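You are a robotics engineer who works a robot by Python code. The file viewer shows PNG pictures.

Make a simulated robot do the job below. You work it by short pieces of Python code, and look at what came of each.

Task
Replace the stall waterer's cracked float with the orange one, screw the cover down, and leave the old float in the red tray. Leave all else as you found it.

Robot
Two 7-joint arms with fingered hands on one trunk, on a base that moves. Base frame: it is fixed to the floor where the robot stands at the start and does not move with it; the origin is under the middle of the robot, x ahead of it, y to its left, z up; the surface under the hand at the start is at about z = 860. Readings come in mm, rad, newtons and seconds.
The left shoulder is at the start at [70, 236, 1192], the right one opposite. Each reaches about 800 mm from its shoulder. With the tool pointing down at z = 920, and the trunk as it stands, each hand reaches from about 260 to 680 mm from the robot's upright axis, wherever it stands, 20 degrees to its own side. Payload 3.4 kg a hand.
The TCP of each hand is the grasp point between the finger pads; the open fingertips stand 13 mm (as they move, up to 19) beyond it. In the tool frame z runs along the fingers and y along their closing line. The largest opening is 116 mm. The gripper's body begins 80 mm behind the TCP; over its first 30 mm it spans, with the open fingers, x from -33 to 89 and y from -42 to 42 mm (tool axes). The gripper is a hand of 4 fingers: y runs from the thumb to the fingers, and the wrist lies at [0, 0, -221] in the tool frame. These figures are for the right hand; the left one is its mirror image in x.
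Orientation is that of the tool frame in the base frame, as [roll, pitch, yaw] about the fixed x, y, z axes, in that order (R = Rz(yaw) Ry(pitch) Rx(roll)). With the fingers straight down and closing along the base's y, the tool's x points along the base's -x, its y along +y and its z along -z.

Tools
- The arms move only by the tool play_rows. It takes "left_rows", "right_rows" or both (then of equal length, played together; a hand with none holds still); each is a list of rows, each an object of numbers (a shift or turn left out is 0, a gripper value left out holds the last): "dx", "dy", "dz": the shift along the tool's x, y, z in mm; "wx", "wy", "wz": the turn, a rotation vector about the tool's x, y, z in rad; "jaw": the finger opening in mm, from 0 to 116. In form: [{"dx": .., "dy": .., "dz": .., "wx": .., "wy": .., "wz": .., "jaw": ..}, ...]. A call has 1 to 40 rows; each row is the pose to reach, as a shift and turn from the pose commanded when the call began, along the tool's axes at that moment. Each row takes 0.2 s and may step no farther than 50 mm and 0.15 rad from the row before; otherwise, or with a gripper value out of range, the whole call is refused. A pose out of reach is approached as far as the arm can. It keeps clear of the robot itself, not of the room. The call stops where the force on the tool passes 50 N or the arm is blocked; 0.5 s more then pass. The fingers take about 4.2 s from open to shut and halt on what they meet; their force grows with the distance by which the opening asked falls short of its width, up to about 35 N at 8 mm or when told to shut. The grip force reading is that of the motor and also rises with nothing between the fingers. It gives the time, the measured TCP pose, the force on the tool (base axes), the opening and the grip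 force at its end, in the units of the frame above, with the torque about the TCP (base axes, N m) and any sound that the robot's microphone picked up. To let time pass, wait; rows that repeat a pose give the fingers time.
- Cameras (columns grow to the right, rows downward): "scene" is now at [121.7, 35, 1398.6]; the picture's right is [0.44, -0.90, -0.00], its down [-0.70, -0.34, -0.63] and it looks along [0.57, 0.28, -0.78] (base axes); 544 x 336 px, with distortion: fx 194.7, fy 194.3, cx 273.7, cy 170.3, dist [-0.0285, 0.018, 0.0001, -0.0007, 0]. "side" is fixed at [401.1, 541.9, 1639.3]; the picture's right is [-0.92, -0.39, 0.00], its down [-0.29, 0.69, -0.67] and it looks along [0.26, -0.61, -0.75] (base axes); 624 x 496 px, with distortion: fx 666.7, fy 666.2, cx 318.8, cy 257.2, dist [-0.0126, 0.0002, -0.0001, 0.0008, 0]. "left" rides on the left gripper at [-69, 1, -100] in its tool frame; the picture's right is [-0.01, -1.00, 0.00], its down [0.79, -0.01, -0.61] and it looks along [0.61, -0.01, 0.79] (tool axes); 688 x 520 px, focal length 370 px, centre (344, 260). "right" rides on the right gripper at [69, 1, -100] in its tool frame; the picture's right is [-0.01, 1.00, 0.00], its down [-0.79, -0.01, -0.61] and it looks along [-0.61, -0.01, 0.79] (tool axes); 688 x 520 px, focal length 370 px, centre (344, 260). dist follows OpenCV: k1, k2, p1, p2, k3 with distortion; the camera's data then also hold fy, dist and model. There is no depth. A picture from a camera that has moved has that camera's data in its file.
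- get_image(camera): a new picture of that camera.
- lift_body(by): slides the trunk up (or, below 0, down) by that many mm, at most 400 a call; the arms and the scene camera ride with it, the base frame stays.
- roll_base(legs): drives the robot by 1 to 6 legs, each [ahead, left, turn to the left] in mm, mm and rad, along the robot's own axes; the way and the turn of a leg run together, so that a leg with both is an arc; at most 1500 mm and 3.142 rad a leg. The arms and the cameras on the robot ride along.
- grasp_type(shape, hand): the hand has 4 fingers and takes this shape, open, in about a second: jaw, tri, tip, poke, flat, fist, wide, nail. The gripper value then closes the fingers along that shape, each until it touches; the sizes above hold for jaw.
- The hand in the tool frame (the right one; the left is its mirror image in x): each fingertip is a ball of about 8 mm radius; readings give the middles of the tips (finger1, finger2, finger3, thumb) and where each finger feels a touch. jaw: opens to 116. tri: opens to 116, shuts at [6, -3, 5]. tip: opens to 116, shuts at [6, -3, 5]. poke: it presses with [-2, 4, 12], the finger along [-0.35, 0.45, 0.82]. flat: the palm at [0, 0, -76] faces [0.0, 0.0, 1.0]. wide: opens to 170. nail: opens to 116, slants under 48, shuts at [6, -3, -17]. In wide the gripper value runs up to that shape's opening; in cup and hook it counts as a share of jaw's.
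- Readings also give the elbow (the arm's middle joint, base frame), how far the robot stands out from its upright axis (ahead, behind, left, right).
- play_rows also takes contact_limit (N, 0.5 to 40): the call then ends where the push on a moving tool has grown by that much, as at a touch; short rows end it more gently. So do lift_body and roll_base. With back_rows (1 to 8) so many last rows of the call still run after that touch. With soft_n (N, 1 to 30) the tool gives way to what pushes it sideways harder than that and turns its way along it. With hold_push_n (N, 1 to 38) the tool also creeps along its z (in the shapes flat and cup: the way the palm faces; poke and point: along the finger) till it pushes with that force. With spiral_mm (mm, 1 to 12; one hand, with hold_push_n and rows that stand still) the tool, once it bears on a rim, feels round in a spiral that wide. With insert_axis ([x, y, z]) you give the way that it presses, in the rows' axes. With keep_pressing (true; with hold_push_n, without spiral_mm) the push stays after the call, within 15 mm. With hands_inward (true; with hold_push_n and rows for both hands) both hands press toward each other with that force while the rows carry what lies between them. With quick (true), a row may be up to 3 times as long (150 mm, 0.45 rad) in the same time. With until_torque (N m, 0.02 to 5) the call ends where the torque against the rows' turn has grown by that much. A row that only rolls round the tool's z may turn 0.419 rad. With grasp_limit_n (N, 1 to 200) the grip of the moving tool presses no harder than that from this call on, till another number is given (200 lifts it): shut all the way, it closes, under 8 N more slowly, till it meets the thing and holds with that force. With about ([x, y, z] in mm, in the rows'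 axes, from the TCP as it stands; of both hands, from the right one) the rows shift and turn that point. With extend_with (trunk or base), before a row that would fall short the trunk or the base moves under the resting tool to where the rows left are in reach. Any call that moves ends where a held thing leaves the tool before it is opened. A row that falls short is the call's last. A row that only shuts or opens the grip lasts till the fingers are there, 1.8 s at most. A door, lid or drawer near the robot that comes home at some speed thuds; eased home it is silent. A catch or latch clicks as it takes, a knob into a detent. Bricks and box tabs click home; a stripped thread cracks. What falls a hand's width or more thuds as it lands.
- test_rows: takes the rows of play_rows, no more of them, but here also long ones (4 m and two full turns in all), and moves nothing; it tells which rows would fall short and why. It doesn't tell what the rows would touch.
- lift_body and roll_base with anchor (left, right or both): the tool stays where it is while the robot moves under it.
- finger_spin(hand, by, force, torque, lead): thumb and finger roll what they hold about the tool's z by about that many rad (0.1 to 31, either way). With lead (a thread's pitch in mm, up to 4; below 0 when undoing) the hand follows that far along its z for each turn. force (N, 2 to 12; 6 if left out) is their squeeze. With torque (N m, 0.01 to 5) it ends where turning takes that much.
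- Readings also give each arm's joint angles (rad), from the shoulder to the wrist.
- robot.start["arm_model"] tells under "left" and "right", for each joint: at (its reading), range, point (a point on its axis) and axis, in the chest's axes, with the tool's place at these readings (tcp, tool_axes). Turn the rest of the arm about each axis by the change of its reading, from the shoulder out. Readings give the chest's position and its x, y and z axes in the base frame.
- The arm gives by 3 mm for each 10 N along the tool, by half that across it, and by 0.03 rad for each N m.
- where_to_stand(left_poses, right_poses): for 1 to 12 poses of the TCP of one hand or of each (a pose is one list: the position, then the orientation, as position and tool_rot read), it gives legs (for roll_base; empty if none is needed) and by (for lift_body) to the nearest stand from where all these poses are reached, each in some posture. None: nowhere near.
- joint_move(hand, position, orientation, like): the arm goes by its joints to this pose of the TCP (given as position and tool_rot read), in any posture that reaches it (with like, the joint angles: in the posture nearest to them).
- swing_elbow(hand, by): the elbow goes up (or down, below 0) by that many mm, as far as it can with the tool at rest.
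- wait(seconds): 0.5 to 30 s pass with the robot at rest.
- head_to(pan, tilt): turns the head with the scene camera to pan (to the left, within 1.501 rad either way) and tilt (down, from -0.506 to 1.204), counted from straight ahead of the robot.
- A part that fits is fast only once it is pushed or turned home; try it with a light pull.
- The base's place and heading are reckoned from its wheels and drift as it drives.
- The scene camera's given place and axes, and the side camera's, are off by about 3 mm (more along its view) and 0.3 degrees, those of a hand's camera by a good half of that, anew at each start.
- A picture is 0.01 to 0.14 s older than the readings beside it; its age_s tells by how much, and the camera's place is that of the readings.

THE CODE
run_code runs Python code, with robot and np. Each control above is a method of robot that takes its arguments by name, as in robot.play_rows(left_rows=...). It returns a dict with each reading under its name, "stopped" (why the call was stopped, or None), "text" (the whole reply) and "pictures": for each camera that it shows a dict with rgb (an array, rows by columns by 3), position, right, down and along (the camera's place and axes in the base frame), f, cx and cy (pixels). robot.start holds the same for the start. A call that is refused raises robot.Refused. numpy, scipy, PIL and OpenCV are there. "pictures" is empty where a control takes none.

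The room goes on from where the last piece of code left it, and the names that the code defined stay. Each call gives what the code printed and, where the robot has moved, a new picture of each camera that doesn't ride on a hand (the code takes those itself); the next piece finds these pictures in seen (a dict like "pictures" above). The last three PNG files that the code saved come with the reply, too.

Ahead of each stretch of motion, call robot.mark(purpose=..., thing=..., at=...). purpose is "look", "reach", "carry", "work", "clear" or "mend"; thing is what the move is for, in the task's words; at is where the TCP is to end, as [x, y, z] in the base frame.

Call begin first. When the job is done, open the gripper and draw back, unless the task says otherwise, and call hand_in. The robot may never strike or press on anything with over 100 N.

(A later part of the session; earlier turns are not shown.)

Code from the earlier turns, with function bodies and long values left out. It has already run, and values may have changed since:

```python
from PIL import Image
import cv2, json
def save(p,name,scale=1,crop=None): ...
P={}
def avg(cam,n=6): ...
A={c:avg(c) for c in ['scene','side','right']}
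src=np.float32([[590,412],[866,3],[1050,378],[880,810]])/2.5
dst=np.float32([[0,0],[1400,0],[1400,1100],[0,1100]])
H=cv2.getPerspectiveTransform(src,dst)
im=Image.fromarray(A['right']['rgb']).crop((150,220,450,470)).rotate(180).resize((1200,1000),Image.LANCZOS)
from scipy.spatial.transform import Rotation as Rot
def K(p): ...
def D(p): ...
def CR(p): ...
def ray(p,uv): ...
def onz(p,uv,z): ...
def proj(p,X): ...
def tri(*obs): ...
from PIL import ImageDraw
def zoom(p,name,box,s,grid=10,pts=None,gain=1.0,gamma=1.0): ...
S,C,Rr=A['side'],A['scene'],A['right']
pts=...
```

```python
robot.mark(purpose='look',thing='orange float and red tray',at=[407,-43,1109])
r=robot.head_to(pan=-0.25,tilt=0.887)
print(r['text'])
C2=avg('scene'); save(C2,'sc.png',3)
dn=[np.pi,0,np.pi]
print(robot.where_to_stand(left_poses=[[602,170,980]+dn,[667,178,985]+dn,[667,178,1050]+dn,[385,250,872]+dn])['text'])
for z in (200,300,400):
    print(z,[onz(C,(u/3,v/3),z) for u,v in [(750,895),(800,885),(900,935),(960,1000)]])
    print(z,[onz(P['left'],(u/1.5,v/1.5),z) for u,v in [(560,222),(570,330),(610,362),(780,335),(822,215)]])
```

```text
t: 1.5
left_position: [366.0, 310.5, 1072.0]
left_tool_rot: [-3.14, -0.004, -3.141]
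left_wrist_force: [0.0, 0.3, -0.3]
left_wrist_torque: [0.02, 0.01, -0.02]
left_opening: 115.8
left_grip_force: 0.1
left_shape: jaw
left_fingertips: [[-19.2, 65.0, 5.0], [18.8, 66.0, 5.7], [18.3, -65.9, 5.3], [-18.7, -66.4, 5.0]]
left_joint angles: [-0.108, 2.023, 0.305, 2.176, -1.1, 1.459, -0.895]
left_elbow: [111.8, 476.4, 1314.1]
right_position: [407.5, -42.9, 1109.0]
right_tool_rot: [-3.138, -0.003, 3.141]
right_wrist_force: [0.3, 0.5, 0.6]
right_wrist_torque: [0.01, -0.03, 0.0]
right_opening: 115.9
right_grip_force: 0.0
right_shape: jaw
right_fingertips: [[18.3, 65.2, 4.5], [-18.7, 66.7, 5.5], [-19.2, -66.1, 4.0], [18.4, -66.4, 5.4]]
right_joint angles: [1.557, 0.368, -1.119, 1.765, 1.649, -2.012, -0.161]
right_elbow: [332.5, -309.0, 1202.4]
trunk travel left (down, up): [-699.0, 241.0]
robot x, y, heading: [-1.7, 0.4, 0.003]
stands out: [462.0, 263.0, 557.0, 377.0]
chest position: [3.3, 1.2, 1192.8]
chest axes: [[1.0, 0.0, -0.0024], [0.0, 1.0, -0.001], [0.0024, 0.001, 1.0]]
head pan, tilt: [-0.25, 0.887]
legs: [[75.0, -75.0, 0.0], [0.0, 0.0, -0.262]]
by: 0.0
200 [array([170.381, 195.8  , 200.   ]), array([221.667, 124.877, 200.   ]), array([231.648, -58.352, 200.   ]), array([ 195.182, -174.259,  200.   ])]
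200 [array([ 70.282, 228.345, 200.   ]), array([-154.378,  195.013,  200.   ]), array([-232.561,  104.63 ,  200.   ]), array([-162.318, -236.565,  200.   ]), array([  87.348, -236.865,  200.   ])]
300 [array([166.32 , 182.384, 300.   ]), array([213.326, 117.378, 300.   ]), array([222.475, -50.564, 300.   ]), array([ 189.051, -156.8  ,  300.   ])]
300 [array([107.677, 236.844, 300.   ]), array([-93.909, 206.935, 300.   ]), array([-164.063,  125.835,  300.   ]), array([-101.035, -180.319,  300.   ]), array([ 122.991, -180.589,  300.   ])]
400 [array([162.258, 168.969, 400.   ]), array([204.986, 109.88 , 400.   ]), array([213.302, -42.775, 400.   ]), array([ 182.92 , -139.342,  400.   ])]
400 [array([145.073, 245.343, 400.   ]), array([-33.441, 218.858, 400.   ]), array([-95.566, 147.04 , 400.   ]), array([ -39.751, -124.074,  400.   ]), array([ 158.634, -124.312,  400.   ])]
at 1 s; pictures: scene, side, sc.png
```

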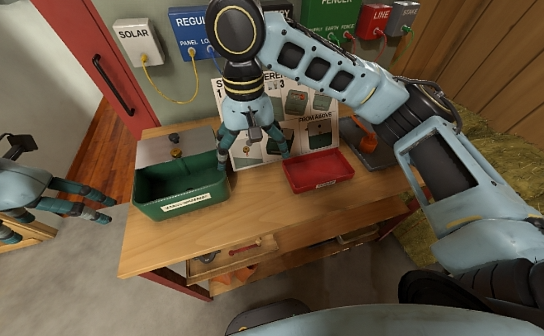

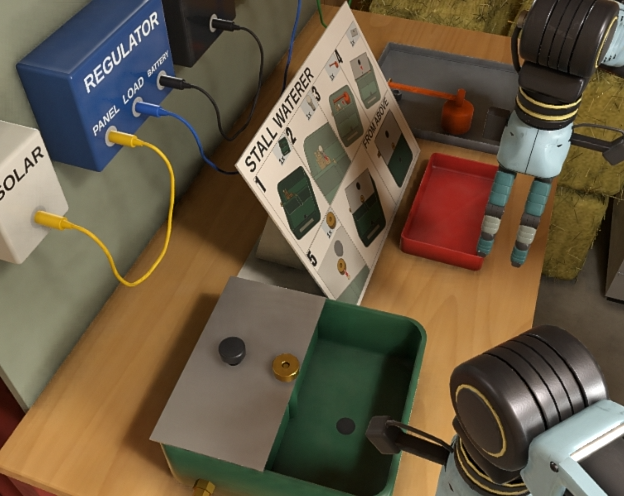

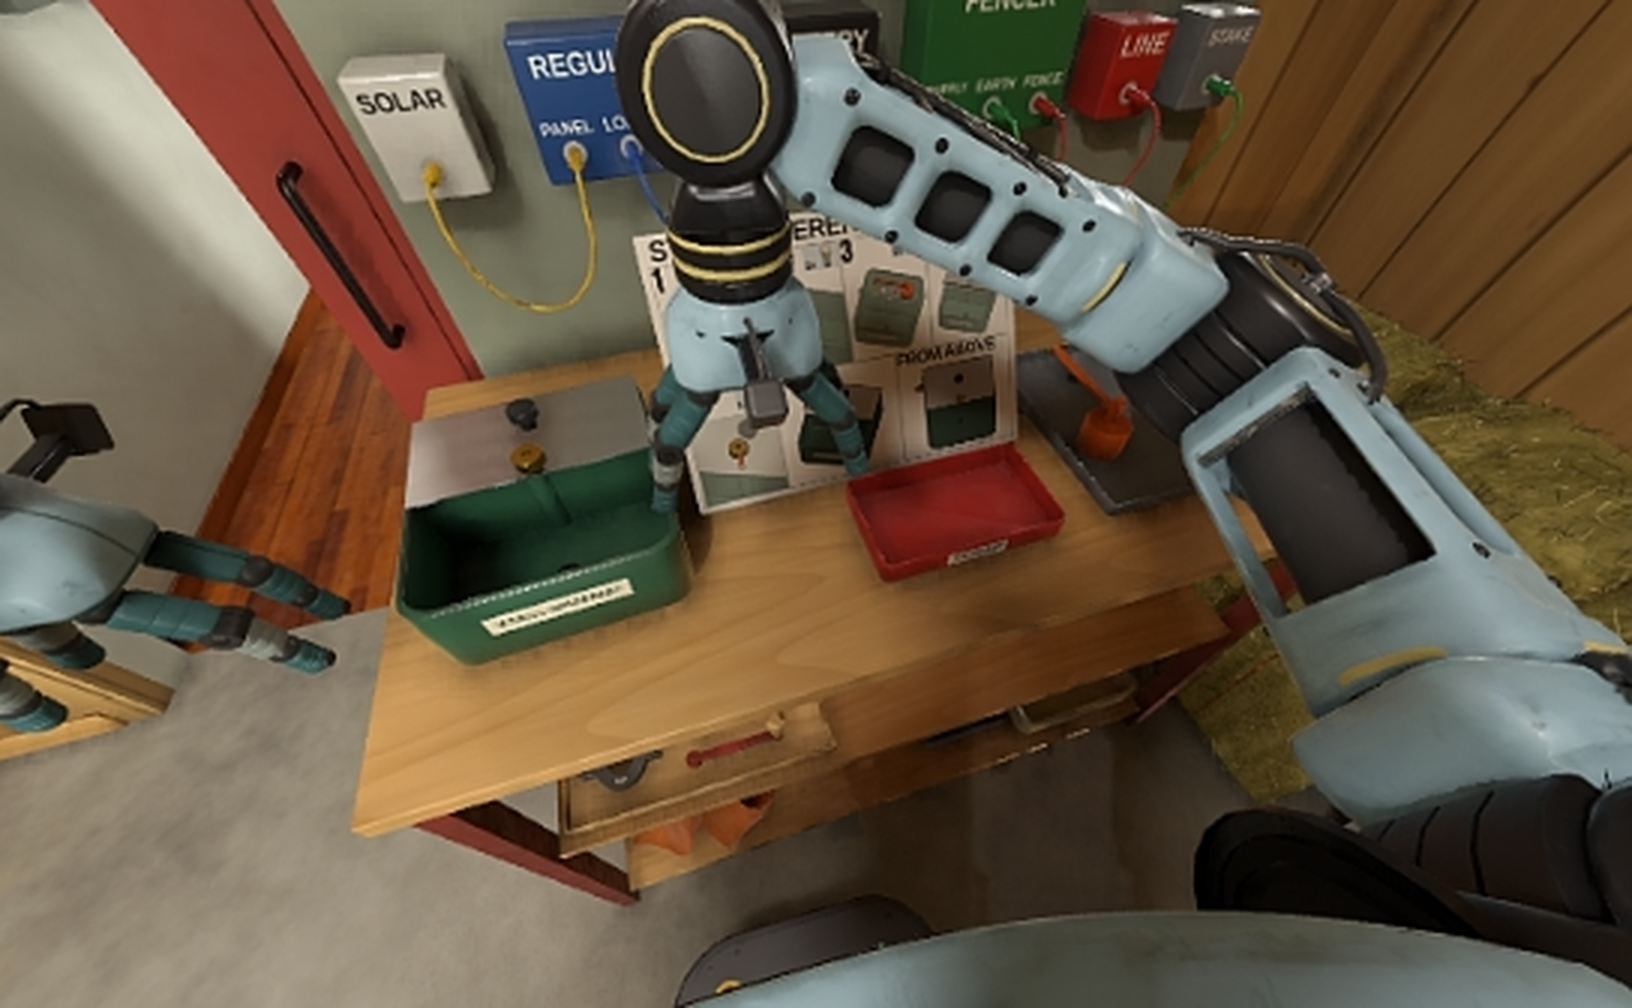

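```python
print('leg foot',onz(C2,(632/3,905/3),0),onz(C2,(1138/3,722/3),0))
for z in (150,450,650): print(z,'shelf',onz(C2,(640/3,888/3),z),'tray',onz(C2,(562/3,855/3),z),onz(C2,(835/3,750/3),z))
zoom(C2,'a.png',(325,100,405,180),14,10,gamma=.7)
AM=robot.start['arm_model']
def fk(side,q,full=False):
    m=AM[side]; R=np.eye(3); t=np.zeros(3); pts=[];axs=[]
    for i in range(7):
        a=np.array(m['axis'][i]);a=a/np.linalg.norm(a);p=np.array(m['point'][i])
        pts.append(R@p+t);axs.append(R@a)
        Ri=Rot.from_rotvec(a*(q[i]-m['at'][i])).as_matrix()
        t=R@(p-Ri@p)+t; R=R@Ri
    T=np.array(m['tool_axes']).T
    out=(R@np.array(m['tcp'])+t,R@T)
    return out+(np.array(pts),np.array(axs)) if full else out
from scipy.optimize import least_squares
def ik(side,p,R,q0,chest=(np.array([3.3,1.2,1192.8]),0.003),w=0.5):
    Rc=Rot.from_euler('z',chest[1]).as_matrix()
    pc=Rc.T@(np.array(p)-chest[0]);Rt=Rc.T@R
    rg=np.array(AM[side]['range']); q0=np.clip(q0,rg[:,0]+.021,rg[:,1]-.021)
    def f(q):
        a,b=fk(side,q); return np.r_[a-pc,200*Rot.from_matrix(b@Rt.T).as_rotvec(),w*(q-q0)]
    s=least_squares(f,q0,bounds=(rg[:,0]+.02,rg[:,1]-.02))
    return s.x,np.linalg.norm(s.fun[:6])
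def Rdown(yaw): return Rot.from_euler('z',yaw).as_matrix()@np.diag([-1.,1,-1])
print(fk('left',r['left_joint angles']),fk('right',r['right_joint angles']))
```

```text
leg foot [333.274 318.319   0.   ] [ 406.326 -877.294    0.   ]
150 shelf [333.958 266.925 150.   ] tray [422.932 405.547 150.   ] [ 483.003 -139.843  150.   ]
450 shelf [284.284 198.616 450.   ] tray [351.882 303.934 450.   ] [ 397.521 -110.426  450.   ]
650 shelf [251.169 153.077 650.   ] tray [304.516 236.192 650.   ] [340.533 -90.815 650.   ]
(array([ 361.505,  308.241, -117.299]), array([[-1.   , -0.003,  0.003],
       [-0.003,  1.   ,  0.001],
       [-0.003,  0.001, -1.   ]])) (array([403.546, -46.164, -80.095]), array([[-1.   , -0.002,  0.002],
       [-0.002,  1.   ,  0.   ],
       [-0.002,  0.   , -1.   ]]))
at 1 s; pictures: a.png
```

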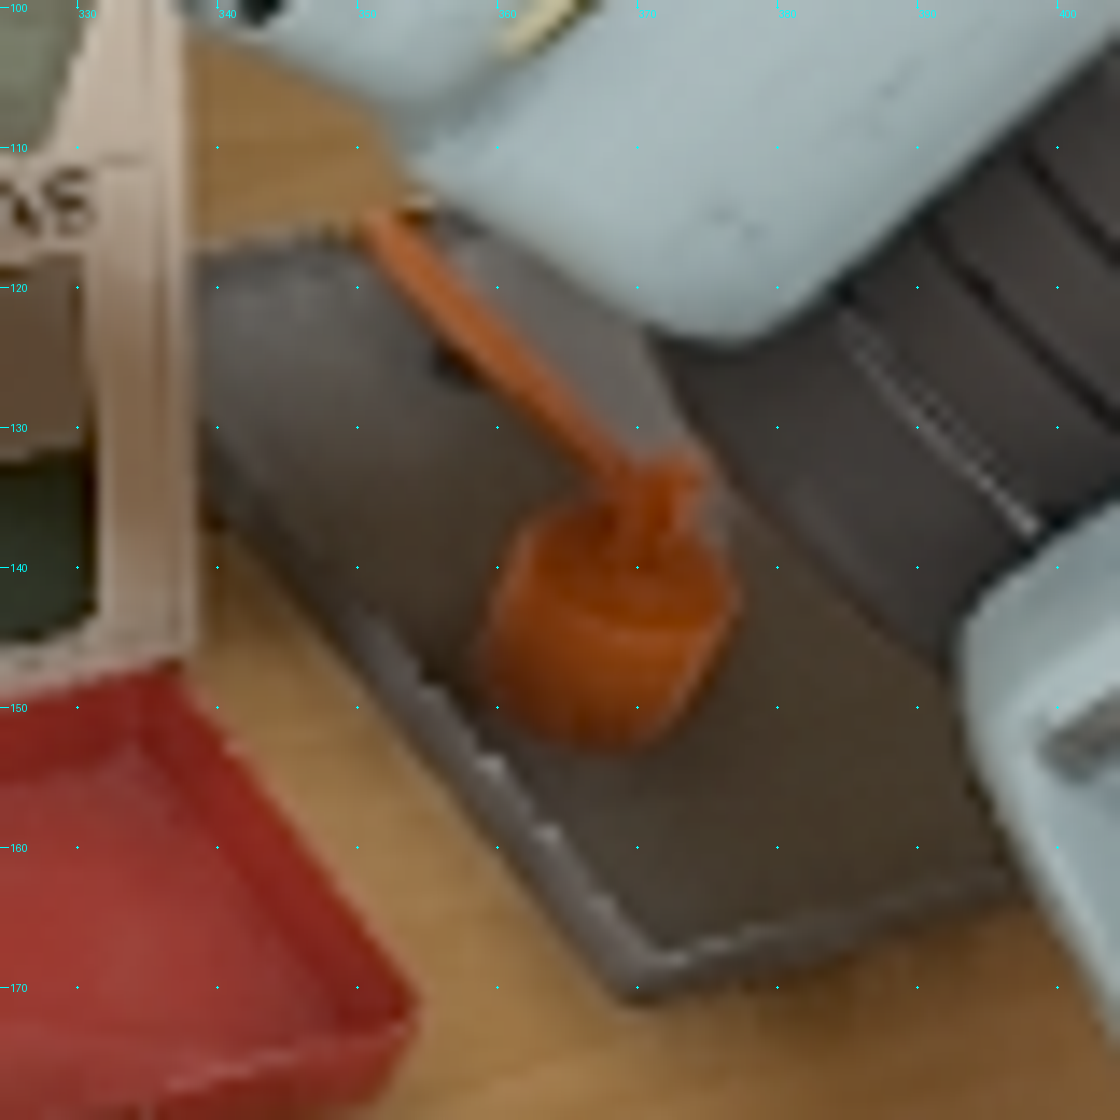

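```python
print('stem',tri((S,(461,90)),(C2,(372.7,132.7))),'end',tri((S,(388,83)),(C2,(351.5,115))),'body top',tri((S,(458,106.5)),(C2,(369.3,139.5))))
ST={'r':r}
def pose(side,r=None):
    r=r or ST['r']; return np.array(r[side+'_position'],float),Rot.from_euler('xyz',r[side+'_tool_rot']).as_matrix()
def row(p0,R0,p,R,jaw=None):
    d=R0.T@(np.array(p)-p0); w=Rot.from_matrix(R0.T@R).as_rotvec()
    o=dict(dx=float(d[0]),dy=float(d[1]),dz=float(d[2]),wx=float(w[0]),wy=float(w[1]),wz=float(w[2]))
    if jaw is not None:o['jaw']=float(jaw)
    return o
def shifted(p,R,b):
    Rb=Rot.from_euler('z',b[2]).as_matrix(); return Rb.T@(np.array(p)-[b[0],b[1],0]),Rb.T@R
for b in [(70,90,0.06),(70,70,0.0)]:
    print('base',b)
    p0,R0=pose('left')
    for yaw in (0,-np.pi/2):
        rows=[row(p0,R0,*shifted(p,Rdown(yaw),b)) for p in ([602,170,1040],[602,170,980],[667,178,1040],[667,178,985])]
        print(' L',yaw,robot.test_rows(left_rows=rows)['text'])
    p0,R0=pose('right')
    rows=[row(p0,R0,*shifted(p,Rdown(y),b)) for p,y in (([674,113,1060],1.69),([674,113,945],1.69),([560,-505,1050],0.1),([560,-505,945],0.1))]
    print(' R',robot.test_rows(right_rows=rows)['text'])
```

```text
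stem (array([ 566.926, -498.63 ,  945.373]), [0.85, 0.85]) end (array([ 702.313, -492.924,  928.787]), [0.33, 0.33]) body top (array([ 567.104, -498.761,  911.108]), [0.38, 0.38])
base (70, 90, 0.06)
 L 0 left hand would fall short: row 1, 2, 3, 4 (row 1: joint 1, 2 at its end (1 is at the shoulder); short by 92.0 mm and 0.017 rad; another posture of the arm reaches the last pose; with extend_with the robot looks for a place from which the rows are in reach)
left fingertips at the last pose, as now bent (base frame): [[624.0, 116.0, 982.0], [586.0, 118.0, 982.0], [578.0, -14.0, 981.0], [616.0, -16.0, 982.0]]
 L -1.5707963267948966 left hand would fall short: row 1, 2, 3, 4 (row 1: joint 1, 2 at its end (1 is at the shoulder); short by 92.0 mm and 0.454 rad; another posture of the arm reaches the last pose; with extend_with the robot looks for a place from which the rows are in reach)
left fingertips at the last pose, as now bent (base frame): [[666.0, 28.0, 982.0], [668.0, 66.0, 982.0], [537.0, 74.0, 981.0], [534.0, 36.0, 981.0]]
 R right hand would fall short: row 1 (row 1: the arm is stretched; short by 5.0 mm and 0.035 rad; another posture of the arm reaches the last pose; with extend_with the robot looks for a place from which the rows are in reach)
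right fingertips at the last pose, as now bent (base frame): [[433.0, -560.0, 940.0], [471.0, -558.0, 940.0], [476.0, -690.0, 939.0], [438.0, -692.0, 939.0]]
base (70, 70, 0.0)
 L 0 left hand would fall short: row 1, 2, 3, 4 (row 1: joint 1, 2 at its end (1 is at the shoulder); short by 50.0 mm and 0.0 rad; another posture of the arm reaches the last pose; with extend_with the robot looks for a place from which the rows are in reach)
left fingertips at the last pose, as now bent (base frame): [[616.0, 173.0, 982.0], [578.0, 173.0, 982.0], [578.0, 41.0, 981.0], [616.0, 41.0, 982.0]]
 L -1.5707963267948966 left hand would fall short: row 1, 2, 3, 4 (row 1: joint 1, 2 at its end (1 is at the shoulder); short by 49.0 mm and 0.279 rad; another posture of the arm reaches the last pose; with extend_with the robot looks for a place from which the rows are in reach)
left fingertips at the last pose, as now bent (base frame): [[663.0, 88.0, 982.0], [663.0, 126.0, 982.0], [531.0, 126.0, 981.0], [531.0, 88.0, 981.0]]
 R right hand would fall short: row 1, 2 (row 1: joint 2 at its end (1 is at the shoulder); short by 30.0 mm and 0.227 rad; another posture of the arm reaches the last pose; with extend_with the robot looks for a place from which the rows are in reach)
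right fingertips at the last pose, as now bent (base frame): [[465.0, -513.0, 940.0], [503.0, -509.0, 940.0], [516.0, -640.0, 939.0], [479.0, -644.0, 939.0]]
at 1 s; pictures: scene, side
```

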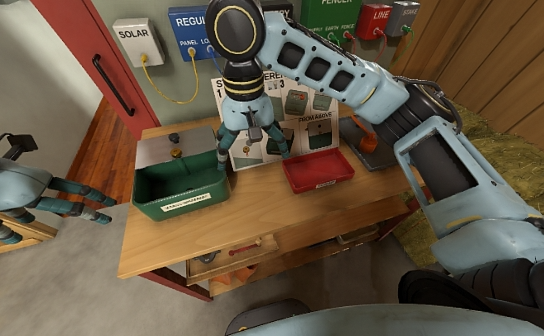

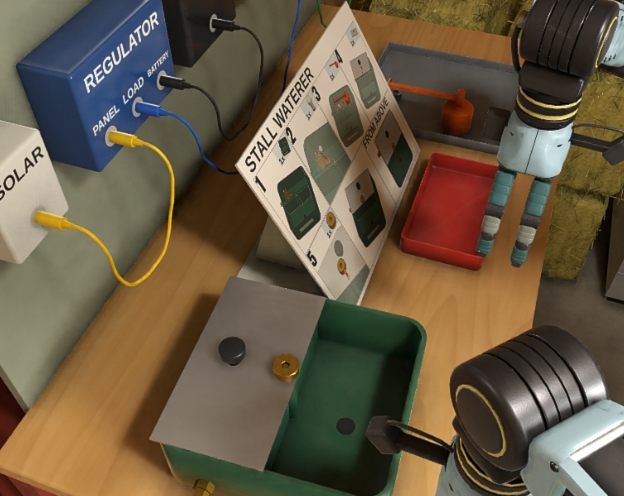

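```python
b=(65,30,0.55)
p0,R0=pose('right')
seq=[([670,148,1060],1.69),([670,148,932],1.69),([670,148,1060],1.69),([505,-290,1040],1.63),([505,-290,935],1.63),([505,-290,1020],1.63),([602,-497,1020],0.04),([602,-497,932],0.04),([602,-497,1040],0.04),([480,-300,1060],1.2),([550,100,1060],1.69),([670,148,1060],1.69),([670,148,932],1.69)]
rows=[row(p0,R0,*shifted(p,Rdown(y),b)) for p,y in seq]
print(robot.test_rows(right_rows=rows)['text'])
chA=(np.array([68.3,31.2,1192.8]),0.003)
q=np.array([1.0,0.8,-0.5,1.2,0.0,1.6,0])
for q0 in ([1.0,0.8,0.5,1.2,-1.5,1.6,0],[1.0,0.8,-0.5,1.2,1.5,-1.6,0],[1.0,0.8,-0.5,1.2,-1.5,1.6,0],[1.0,0.8,0.5,1.2,1.5,-1.6,0]):
  for p,y in (([602,170,1050],-1.45),([667,178,985],-1.45),([385,230,872],-3.02)):
    q,e=ik('left',p,Rdown(y),np.array(q0),chA); print(p,y,q,round(e,2),fk('left',q,True)[2][3]+chA[0])
```

```text
every row is in reach
right fingertips at the last pose, as now bent (base frame): [[510.0, -207.0, 928.0], [526.0, -172.0, 928.0], [646.0, -227.0, 928.0], [630.0, -262.0, 928.0]]
[602, 170, 1050] -1.45 [ 1.367  0.426 -1.011  1.371 -1.868  1.987 -2.195] 0.0 [ 392.363  357.074 1156.329]
[667, 178, 985] -1.45 [ 1.295  0.235 -0.922  0.949 -2.146  1.854 -2.483] 0.01 [ 401.361  307.775 1136.702]
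[385, 230, 872] -3.02 [ 0.15   0.739 -0.476  2.369 -2.332  1.987  2.594] 0.01 [192.755 440.782 988.74 ]
[602, 170, 1050] -1.45 [ 1.367  0.425 -1.01   1.369  1.273 -1.987  0.946] 0.0 [ 392.44   356.844 1156.297]
[667, 178, 985] -1.45 [ 1.305  0.241 -0.945  0.947  1.018 -1.844  0.663] 0.0 [ 401.624  308.991 1138.891]
[385, 230, 872] -3.02 [ 0.628  1.073 -0.99   2.369  1.088 -1.658 -0.306] 0.0 [ 237.571  495.067 1080.209]
[602, 170, 1050] -1.45 [ 1.417  0.452 -1.091  1.371 -1.8    1.942 -2.181] 0.0 [ 391.672  362.697 1167.494]
[667, 178, 985] -1.45 [ 1.406  0.297 -1.178  0.949 -1.902  1.753 -2.433] 0.01 [ 402.988  320.901 1160.627]
[385, 230, 872] -3.02 [ 0.15   0.739 -0.476  2.369 -2.332  1.987  2.594] 0.01 [192.762 440.785 988.744]
[602, 170, 1050] -1.45 [ 1.367  0.425 -1.01   1.369  1.273 -1.987  0.946] 0.0 [ 392.439  356.844 1156.294]
[667, 178, 985] -1.45 [ 1.181  0.116 -0.599  0.947  0.649 -1.962  0.55 ] 0.0 [ 397.673  281.661 1111.77 ]
[385, 230, 872] -3.02 [ 0.333  0.927 -0.677  2.369  0.965 -1.827 -0.41 ] 0.0 [ 215.283  474.196 1032.159]
at 1 s; pictures: scene, side
```

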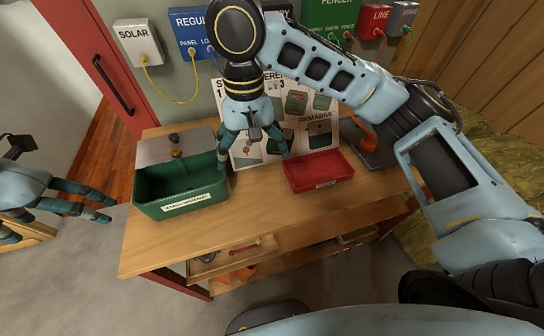

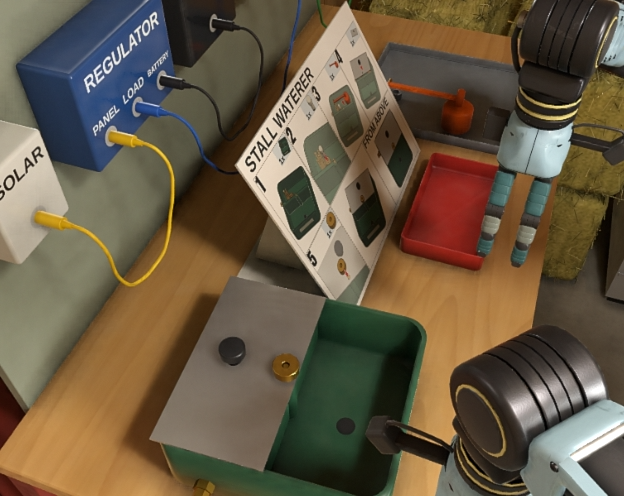

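```python
def brief(r,side):
    ST['r']=r
    print('t',r['t'],'stop',r['stopped'])
    for k in ['position','tool_rot','wrist_force','wrist_torque','opening','grip_force','fingertips','joint angles']: print('  ',k,r[side+'_'+k])
    std=('t:','left_','right_','trunk travel','robot x','stands out','chest ','head pan')
    known=[side+'_'+k+':' for k in ['position','tool_rot','wrist_force','wrist_torque','opening','grip_force','fingertips','joint angles','shape','elbow']]
    for l in r['text'].split('\n'):
        if not l.startswith(std) or (l.startswith(side+'_') and not l.startswith(tuple(known))): print('  *',l)
qa=np.array(ST['r']['left_joint angles']); qb=np.array([1.417,0.452,-1.091,1.371,-1.8,1.942,-2.181])
for s in np.linspace(0,1,7):
    a,R_=fk('left',qa+(qb-qa)*s); print(a+chA[0],R_[:,2])
print('bowl',[onz(S,uv,960) for uv in [(426,338),(410,415),(392,495)]])
robot.mark(purpose='reach',thing="cover's thumb nut",at=[602,170,980])
r=robot.grasp_type(shape='tip',hand='left'); brief(r,'left')
r=robot.roll_base(legs=[[65,30,0]]); brief(r,'left'); print(r['robot x, y, heading'],r['chest position'],r['right_position'])
```

```text
[ 429.805  339.441 1075.501] [ 0.003  0.001 -1.   ]
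[ 454.563  389.618 1073.129] [ 0.086 -0.138 -0.987]
[ 479.592  402.001 1046.534] [ 0.106 -0.271 -0.957]
[ 513.773  371.184 1017.477] [ 0.064 -0.364 -0.929]
[ 551.008  308.362 1005.191] [-0.011 -0.367 -0.93 ]
[ 581.51   234.325 1016.449] [-0.057 -0.244 -0.968]
[ 602.286  168.444 1050.116] [-0.  0. -1.]
bowl [array([465.161,  55.016, 960.   ]), array([450.805, 163.292, 960.   ]), array([439.532, 258.548, 960.   ])]
t 2.4 stop None
   position [365.9, 310.5, 1072.0]
   tool_rot [-3.14, -0.004, -3.141]
   wrist_force [0.8, 0.6, -0.4]
   wrist_torque [-0.04, -0.01, -0.02]
   opening 115.8
   grip_force 0.1
   fingertips [[-19.2, 65.0, 5.0], [18.8, 66.0, 5.7], [18.3, -65.9, 5.3], [-18.7, -66.4, 5.0]]
   joint angles [-0.108, 2.023, 0.305, 2.176, -1.1, 1.459, -0.895]
t 4.2 stop None
   position [430.4, 339.3, 1073.2]
   tool_rot [-3.14, -0.002, 3.141]
   wrist_force [-0.8, 0.6, -0.7]
   wrist_torque [0.02, 0.01, -0.02]
   opening 115.8
   grip_force 0.1
   fingertips [[-19.2, 65.0, 5.0], [18.8, 66.0, 5.7], [18.3, -65.9, 5.3], [-18.7, -66.4, 5.0]]
   joint angles [-0.11, 2.023, 0.305, 2.176, -1.1, 1.457, -0.895]
[64.2, 28.1, -0.001] [65.9, 31.6, 1192.4] [472.9, -14.8, 1110.2]
at 4 s; pictures: scene, side
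```

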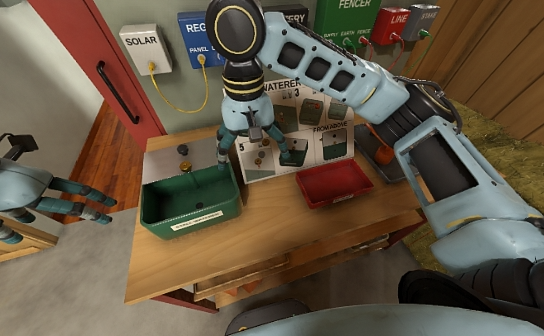

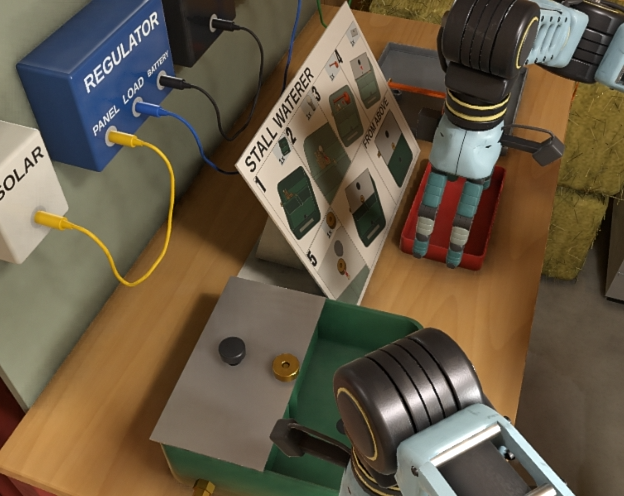

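```python
def chest(r=None):
    r=r or ST['r']; return (np.array(r['chest position']),float(np.arctan2(r['chest axes'][0][1],r['chest axes'][0][0])))
qa=np.array(ST['r']['left_joint angles'])
for z,q0 in ((1075,[1.6,0.5,-1.35,1.37,-1.6,1.85,1.0]),(1075,[1.9,0.5,-1.8,1.37,-1.2,1.7,1.0]),(1100,[1.6,0.5,-1.35,1.37,-1.6,1.85,1.0])):
    qb,e=ik('left',[600,164,z],Rdown(1.69),np.array(q0),chest()); print(qb,e,fk('left',qb,True)[2][3]+chest()[0])
    for s in np.linspace(0,1,9):
        a,R_=fk('left',qa+(qb-qa)*s); a=a+chest()[0]
        tips=np.array([[19,66,5],[-19,66,5],[19,-66,5],[-19,-66,5]])@R_.T+a
        print('  ',a,R_[:,2],tips[tips[:,2].argmin()])
```

```text
[ 1.624  0.479 -1.324  1.337 -1.585  1.846  0.983] 0.0001268442361193059 [ 387.773  368.019 1214.178]
   [ 427.515  339.566 1074.514] [ 0.003 -0.    -1.   ] [ 408.361  405.516 1069.444]
   [ 445.841  377.527 1076.488] [ 0.068 -0.13  -0.989] [ 403.214  429.544 1061.687]
   [ 463.339  393.689 1062.92 ] [ 0.101 -0.26  -0.96 ] [ 434.74   451.609 1039.056]
   [ 486.129  383.929 1043.029] [ 0.095 -0.372 -0.923] [ 442.835  429.464 1014.849]
   [ 513.722  350.583 1027.089] [ 0.051 -0.443 -0.895] [ 460.58   385.801 1001.058]
   [ 541.426  301.525 1021.611] [-0.015 -0.451 -0.892] [ 481.963  330.442 1002.377]
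   [ 564.912  247.676 1028.093] [-0.069 -0.379 -0.923] [ 632.27   253.799 1015.158]
   [ 583.512  199.699 1045.625] [-0.073 -0.223 -0.972] [ 649.288  214.924 1032.07 ]
   [ 599.787  164.854 1075.   ] [ 0.  0. -1.] [ 663.017  191.67  1070.   ]
[ 1.921  0.485 -1.774  1.337 -1.261  1.61   0.947] 0.00012327191012883421 [ 374.39   369.192 1275.642]
   [ 427.515  339.566 1074.514] [ 0.003 -0.    -1.   ] [ 408.361  405.516 1069.444]
   [ 443.64   371.042 1072.804] [ 0.059 -0.179 -0.982] [ 435.068  437.05  1055.156]
   [ 462.019  375.511 1057.371] [ 0.088 -0.353 -0.932] [ 433.04   430.812 1028.32 ]
   [ 486.558  351.317 1039.29 ] [ 0.07  -0.492 -0.868] [ 443.808  393.805 1005.984]
   [ 513.457  304.858 1027.916] [ 0.007 -0.568 -0.823] [461.472 338.735 998.05 ]
   [ 536.763  248.959 1026.069] [-0.076 -0.559 -0.826] [ 478.809  279.421 1004.726]
   [ 555.146  199.123 1031.81 ] [-0.13  -0.455 -0.881] [ 622.232  198.996 1016.269]
   [ 573.947  168.764 1045.312] [-0.112 -0.261 -0.959] [ 639.974  180.057 1029.343]
   [ 599.787  164.854 1075.   ] [ 0.  0. -1.] [ 663.017  191.67  1070.   ]
[ 1.668  0.459 -1.308  1.299 -1.565  1.89   0.973] 0.00030362087698986614 [ 388.482  362.937 1226.012]
   [ 427.515  339.566 1074.514] [ 0.003 -0.    -1.   ] [ 408.361  405.516 1069.444]
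   [ 446.404  378.224 1078.97 ] [ 0.071 -0.133 -0.989] [ 403.72   430.116 1063.893]
   [ 464.331  394.923 1067.576] [ 0.106 -0.266 -0.958] [ 435.732  452.622 1043.185]
   [ 487.775  385.356 1049.897] [ 0.1   -0.381 -0.919] [ 444.639  430.587 1020.994]
   [ 516.162  351.89  1036.615] [ 0.054 -0.455 -0.889] [ 463.279  386.931 1009.829]
   [ 544.439  302.551 1034.403] [-0.014 -0.462 -0.887] [ 485.255  331.6   1014.518]
   [ 567.911  248.406 1044.663] [-0.069 -0.388 -0.919] [ 635.354  253.823 1031.848]
   [ 585.629  200.136 1066.314] [-0.073 -0.228 -0.971] [ 651.518  214.834 1052.723]
   [ 599.787  164.854 1100.   ] [ 0.  0. -1.] [ 663.017  191.67  1095.   ]
at 4 s; pictures: none, as the robot has not moved
```

```python
def eul(R): return [float(x) for x in Rot.from_matrix(R).as_euler('xyz')]
robot.mark(purpose='reach',thing="cover's thumb nut",at=[600,164,980])
r=robot.joint_move(hand='left',position=[600,164,1075],orientation=eul(Rdown(1.69)),like=[1.624,0.479,-1.324,1.337,-1.585,1.846,0.983]); brief(r,'left')
L1=avg('left',3); save(L1,'l.png',2)
```

```text
t 8.0 stop None
   position [599.5, 163.4, 1074.8]
   tool_rot [3.139, -0.002, -1.455]
   wrist_force [0.2, 0.0, -0.1]
   wrist_torque [0.0, 0.01, -0.01]
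   opening 115.8
   grip_force 0.0
   fingertips [[-19.2, 65.0, 5.0], [18.8, 66.0, 5.7], [18.3, -65.9, 5.3], [-18.7, -66.4, 5.0]]
   joint angles [1.637, 0.496, -1.333, 1.367, -1.569, 1.841, 0.997]
at 8 s; pictures: scene, side, l.png
```

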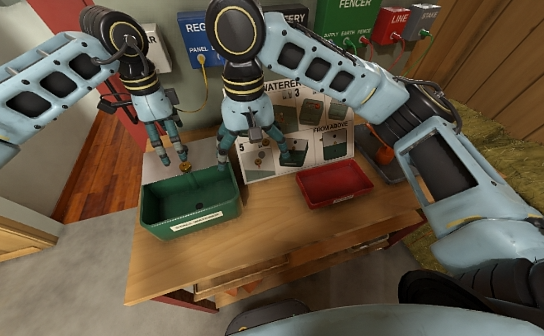

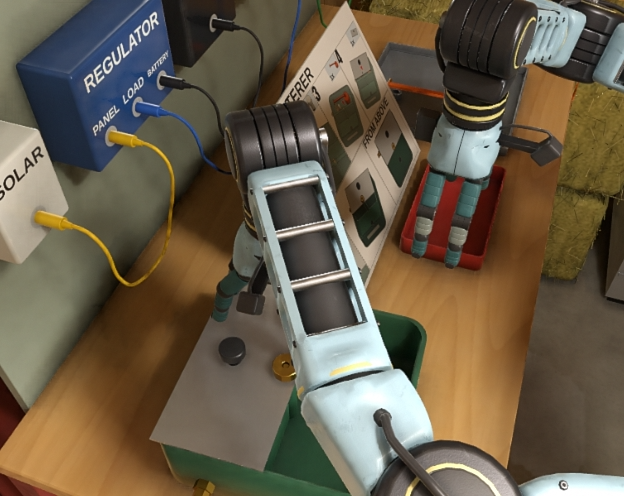

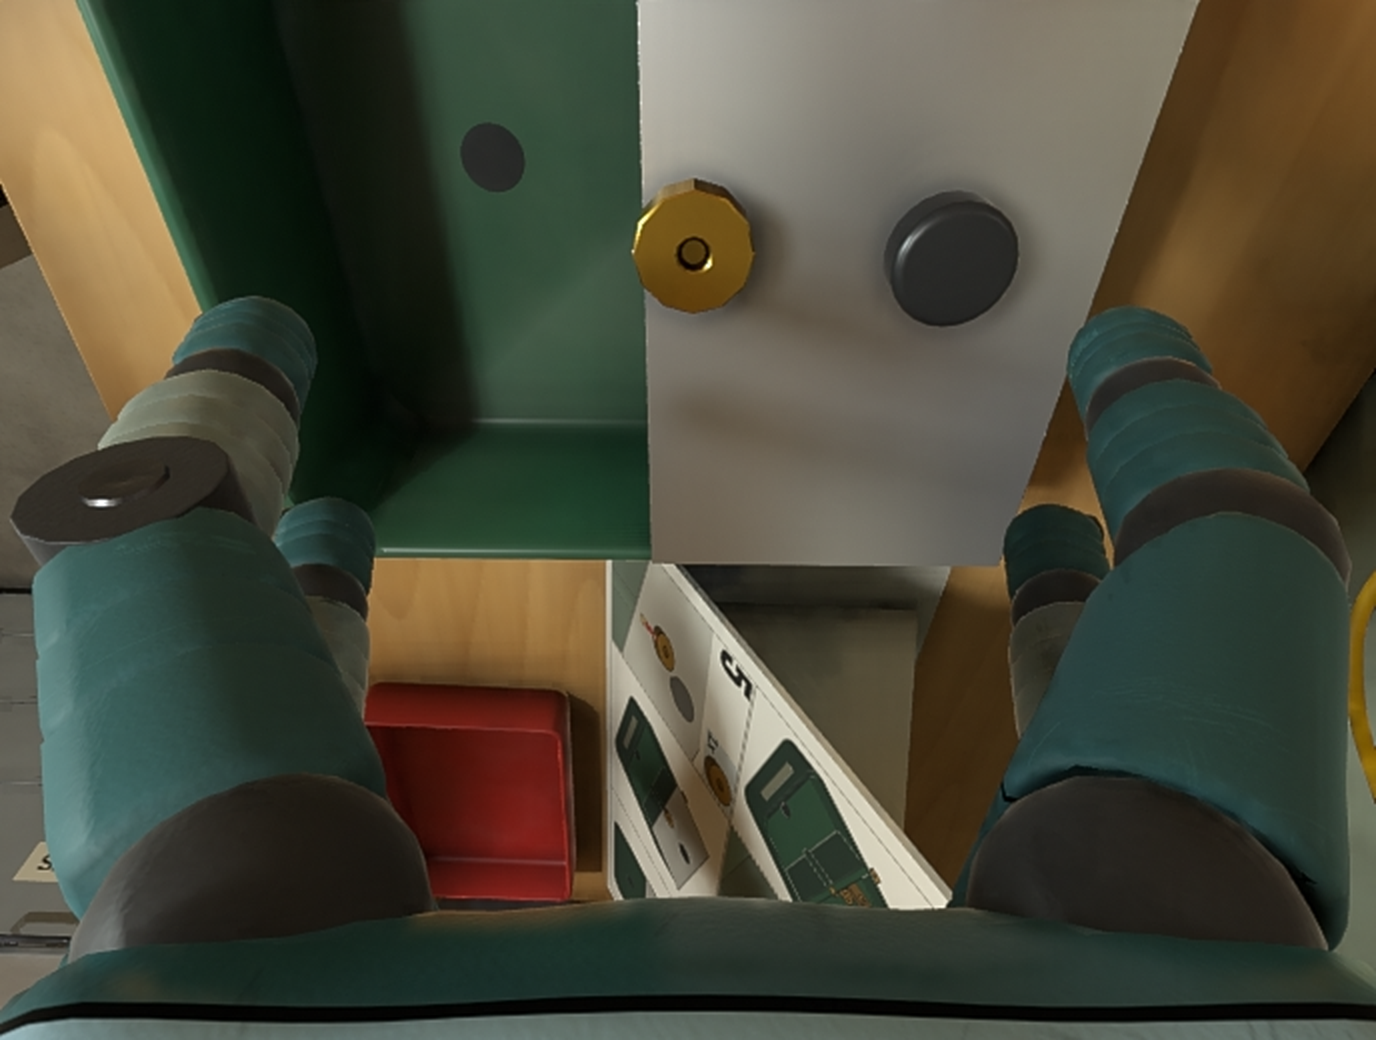

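```python
print('nut',tri((L1,(694/2-.25,252/2-.25)),(S,(285.3,364.3)),(C,(301.2,134.2))),onz(L1,(694/2-.25,252/2-.25),979))
print('knob',onz(L1,(958/2-.25,267/2-.25),988))
print('corners',tri((L1,(652/2,562/2)),(C,(337,150.2)),(Rr,(661/1.5,477/1.5))),tri((L1,(1001/2,566/2)),(C,(341.8,125.5)),(Rr,(656/1.5,594/1.5))))
from scipy.spatial.transform import Slerp
from scipy.interpolate import CubicSpline
def path_rows(side,way,step=30,rstep=0.12,jaw=None,n=None,ease=True,base=None):
    # way: list of (p,R); smooth path through them
    p0,R0=base or pose(side)
    ps=[p0]+[np.array(w[0],float) for w in way]; Rs=[R0]
    for w in way: Rs.append(Rs[-1] if w[1] is None else w[1])
    L=[max(np.linalg.norm(ps[i+1]-ps[i])/step,np.linalg.norm(Rot.from_matrix(Rs[i].T@Rs[i+1]).as_rotvec())/rstep,1e-3) for i in range(len(way))]
    T=np.r_[0,np.cumsum(L)]
    N=n or max(1,int(np.ceil(T[-1]*(1.2 if ease else 1))))
    u=np.arange(1,N+1)/N
    if ease and N>3:
        v=np.minimum(1,np.minimum(np.arange(1,N+1),np.arange(N,0,-1))/max(1.5,N*0.18)); u=np.cumsum(v)/v.sum()
    t=np.clip(u*T[-1],0,T[-1])
    PP=np.array([np.interp(t,T,np.array(ps)[:,k]) for k in range(3)]).T
    if len(way)>1 and N>4:
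        Q=np.vstack([p0,PP]); Q[1:-1]=0.25*Q[:-2]+0.5*Q[1:-1]+0.25*Q[2:]; PP=Q[1:]
    RR=Slerp(T,Rot.from_matrix(Rs))(t).as_matrix()
    return [row(p0,R0,PP[i],RR[i],jaw) for i in range(N)]
def go(side,way,step=30,rstep=0.12,jaw=None,n=None,ease=True,hold=0,**kw):
    rows=path_rows(side,way,step,rstep,jaw,n,ease); rows+= [rows[-1]]*hold
    r=robot.play_rows(**{side+'_rows':rows},**kw); brief(r,side); return r
RN=Rdown(1.69)
r=go('left',[([601,164,1025],RN)],jaw=46,n=12)
L2=avg('left',3); save(L2,'l.png',2)
```

```text
nut (array([600.474, 170.783, 982.452]), [1.48, 1.24, 0.65]) [599.442 170.645 979.   ]
knob [665.476 178.186 988.   ]
corners (array([600.243,  47.03 , 961.577]), [0.79, 1.46, 1.01]) (array([732.124,  62.706, 961.037]), [0.25, 1.35, 1.32])
t 10.7 stop None
   position [600.8, 164.8, 1024.1]
   tool_rot [-3.141, 0.008, -1.447]
   wrist_force [-0.2, -0.1, 0.6]
   wrist_torque [-0.05, -0.02, 0.02]
   opening 45.6
   grip_force 0.2
   fingertips [[-19.4, 30.3, 4.7], [19.4, 30.6, 5.7], [19.9, -31.1, 4.8], [-19.6, -30.3, 4.2]]
   joint angles [1.611, 0.524, -1.45, 1.408, -1.566, 1.719, 1.012]
  * left joints allow a turn about the tool's z of: [4.014, -1.92]
at 11 s; pictures: scene, side, l.png
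```

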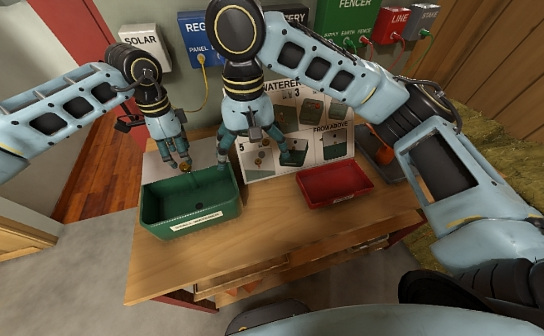

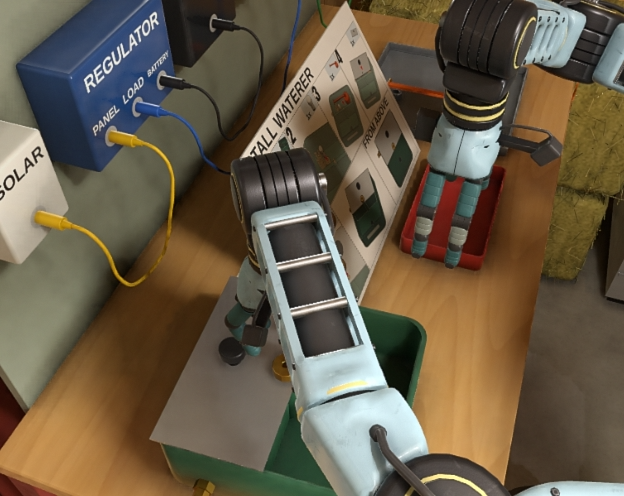

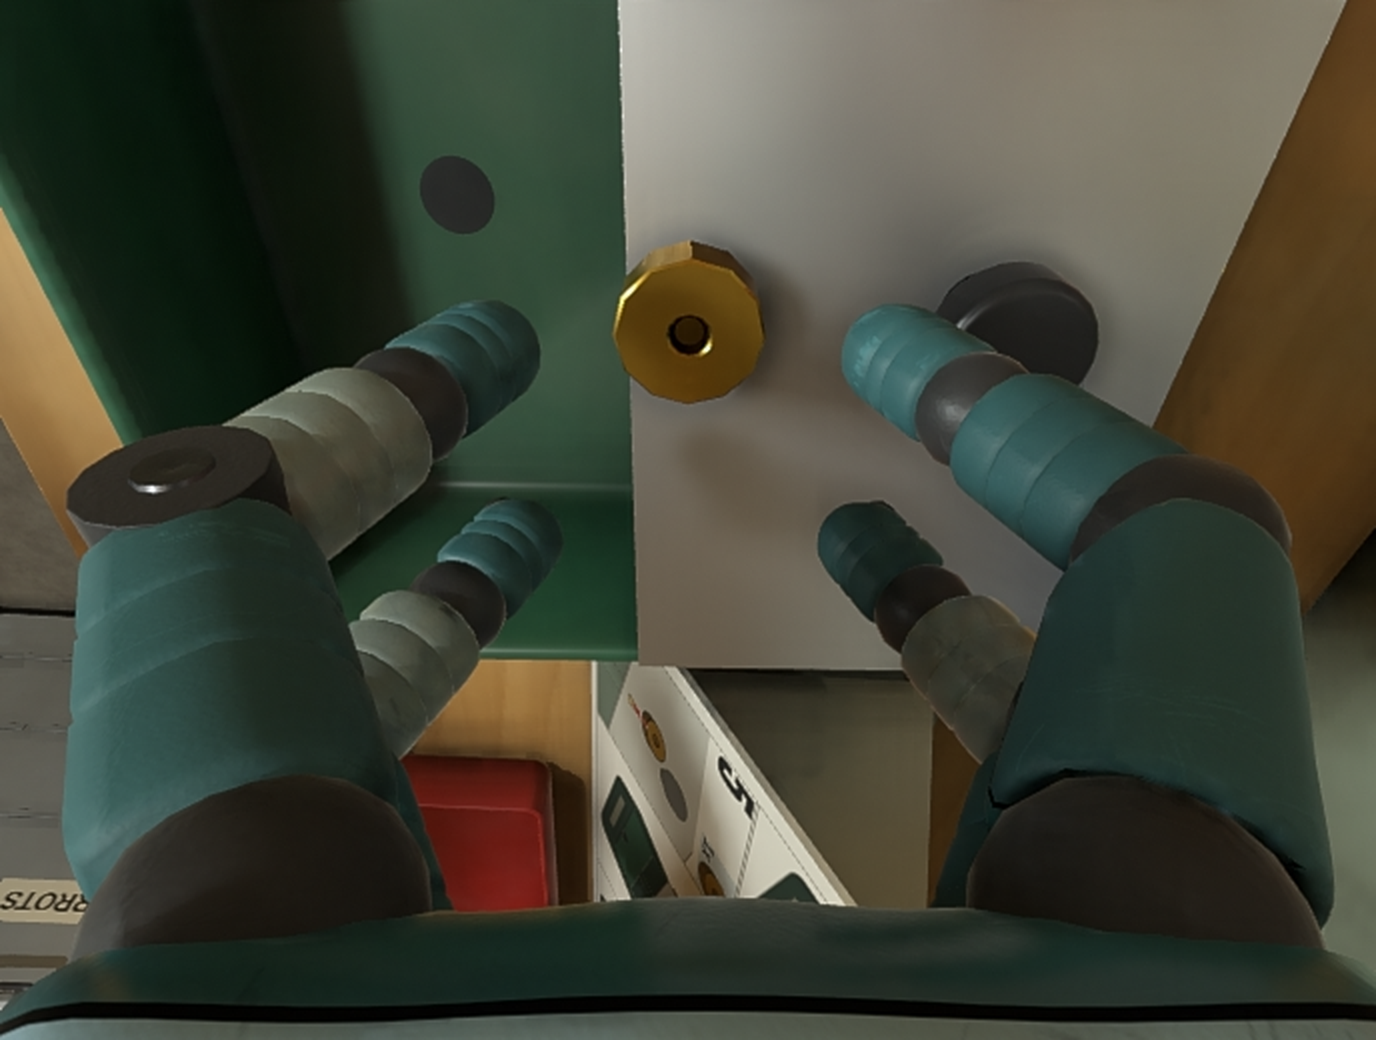

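```python
zoom(L1,'a.png',(305,80,525,175),7,10)
zoom(L2,'b.png',(295,110,565,215),6,10)
def toolcam(p,side,r=None):
    t,R=pose(side,r); q=dict(p)
    q['position']=R.T@(np.array(p['position'])-t)
    for k in('right','down','along'): q[k]=R.T@np.array(p[k])
    return q
def onplane(p,uv,ax,val):
    o,d=ray(p,uv); return o+d*(val-o[ax])/d[ax]
T2=toolcam(L2,'left'); print(T2['position'],T2['along'])
for n,uv,x in [('hub',(172,470),-29),('dip',(405,402),-19.4),('tip',(488,352),-19.4),('thumb dip',(980,410),-19.6),('thumb pip',(1180,550),-19.6),('thumb tip',(893,355),-19.6),('f2 dip',(458,605),19.4),('f2 tip',(520,540),19.4),('f3 dip',(922,608),19.9),('f3 tip',(858,542),19.9)]:
    print(n,onplane(T2,(uv[0]/2,uv[1]/2),0,x))
print(proj(T2,ST['r']['left_fingertips'])*2)
C3=avg('scene'); zoom(C3,'c.png',(140,100,220,185),13,10)
```

```text
[ -67.29     0.435 -102.265] [ 0.61  -0.005  0.793]
hub [-29.     47.556 -45.549]
dip [-19.4    37.665 -14.753]
tip [-19.4    30.009   0.87 ]
thumb dip [-19.6   -38.461 -15.907]
thumb pip [-19.6   -49.828 -44.559]
thumb tip [-19.6   -30.597   0.691]
f2 dip [ 19.4    37.981 -13.217]
f2 tip [19.4   30.788  4.018]
f3 dip [ 19.9   -39.618 -12.589]
f3 tip [ 19.9   -32.009   4.833]
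[[491.463 341.277]
 [522.636 534.324]
 [853.167 542.072]
 [886.073 345.082]]
at 11 s; pictures: a.png, b.png, c.png
```

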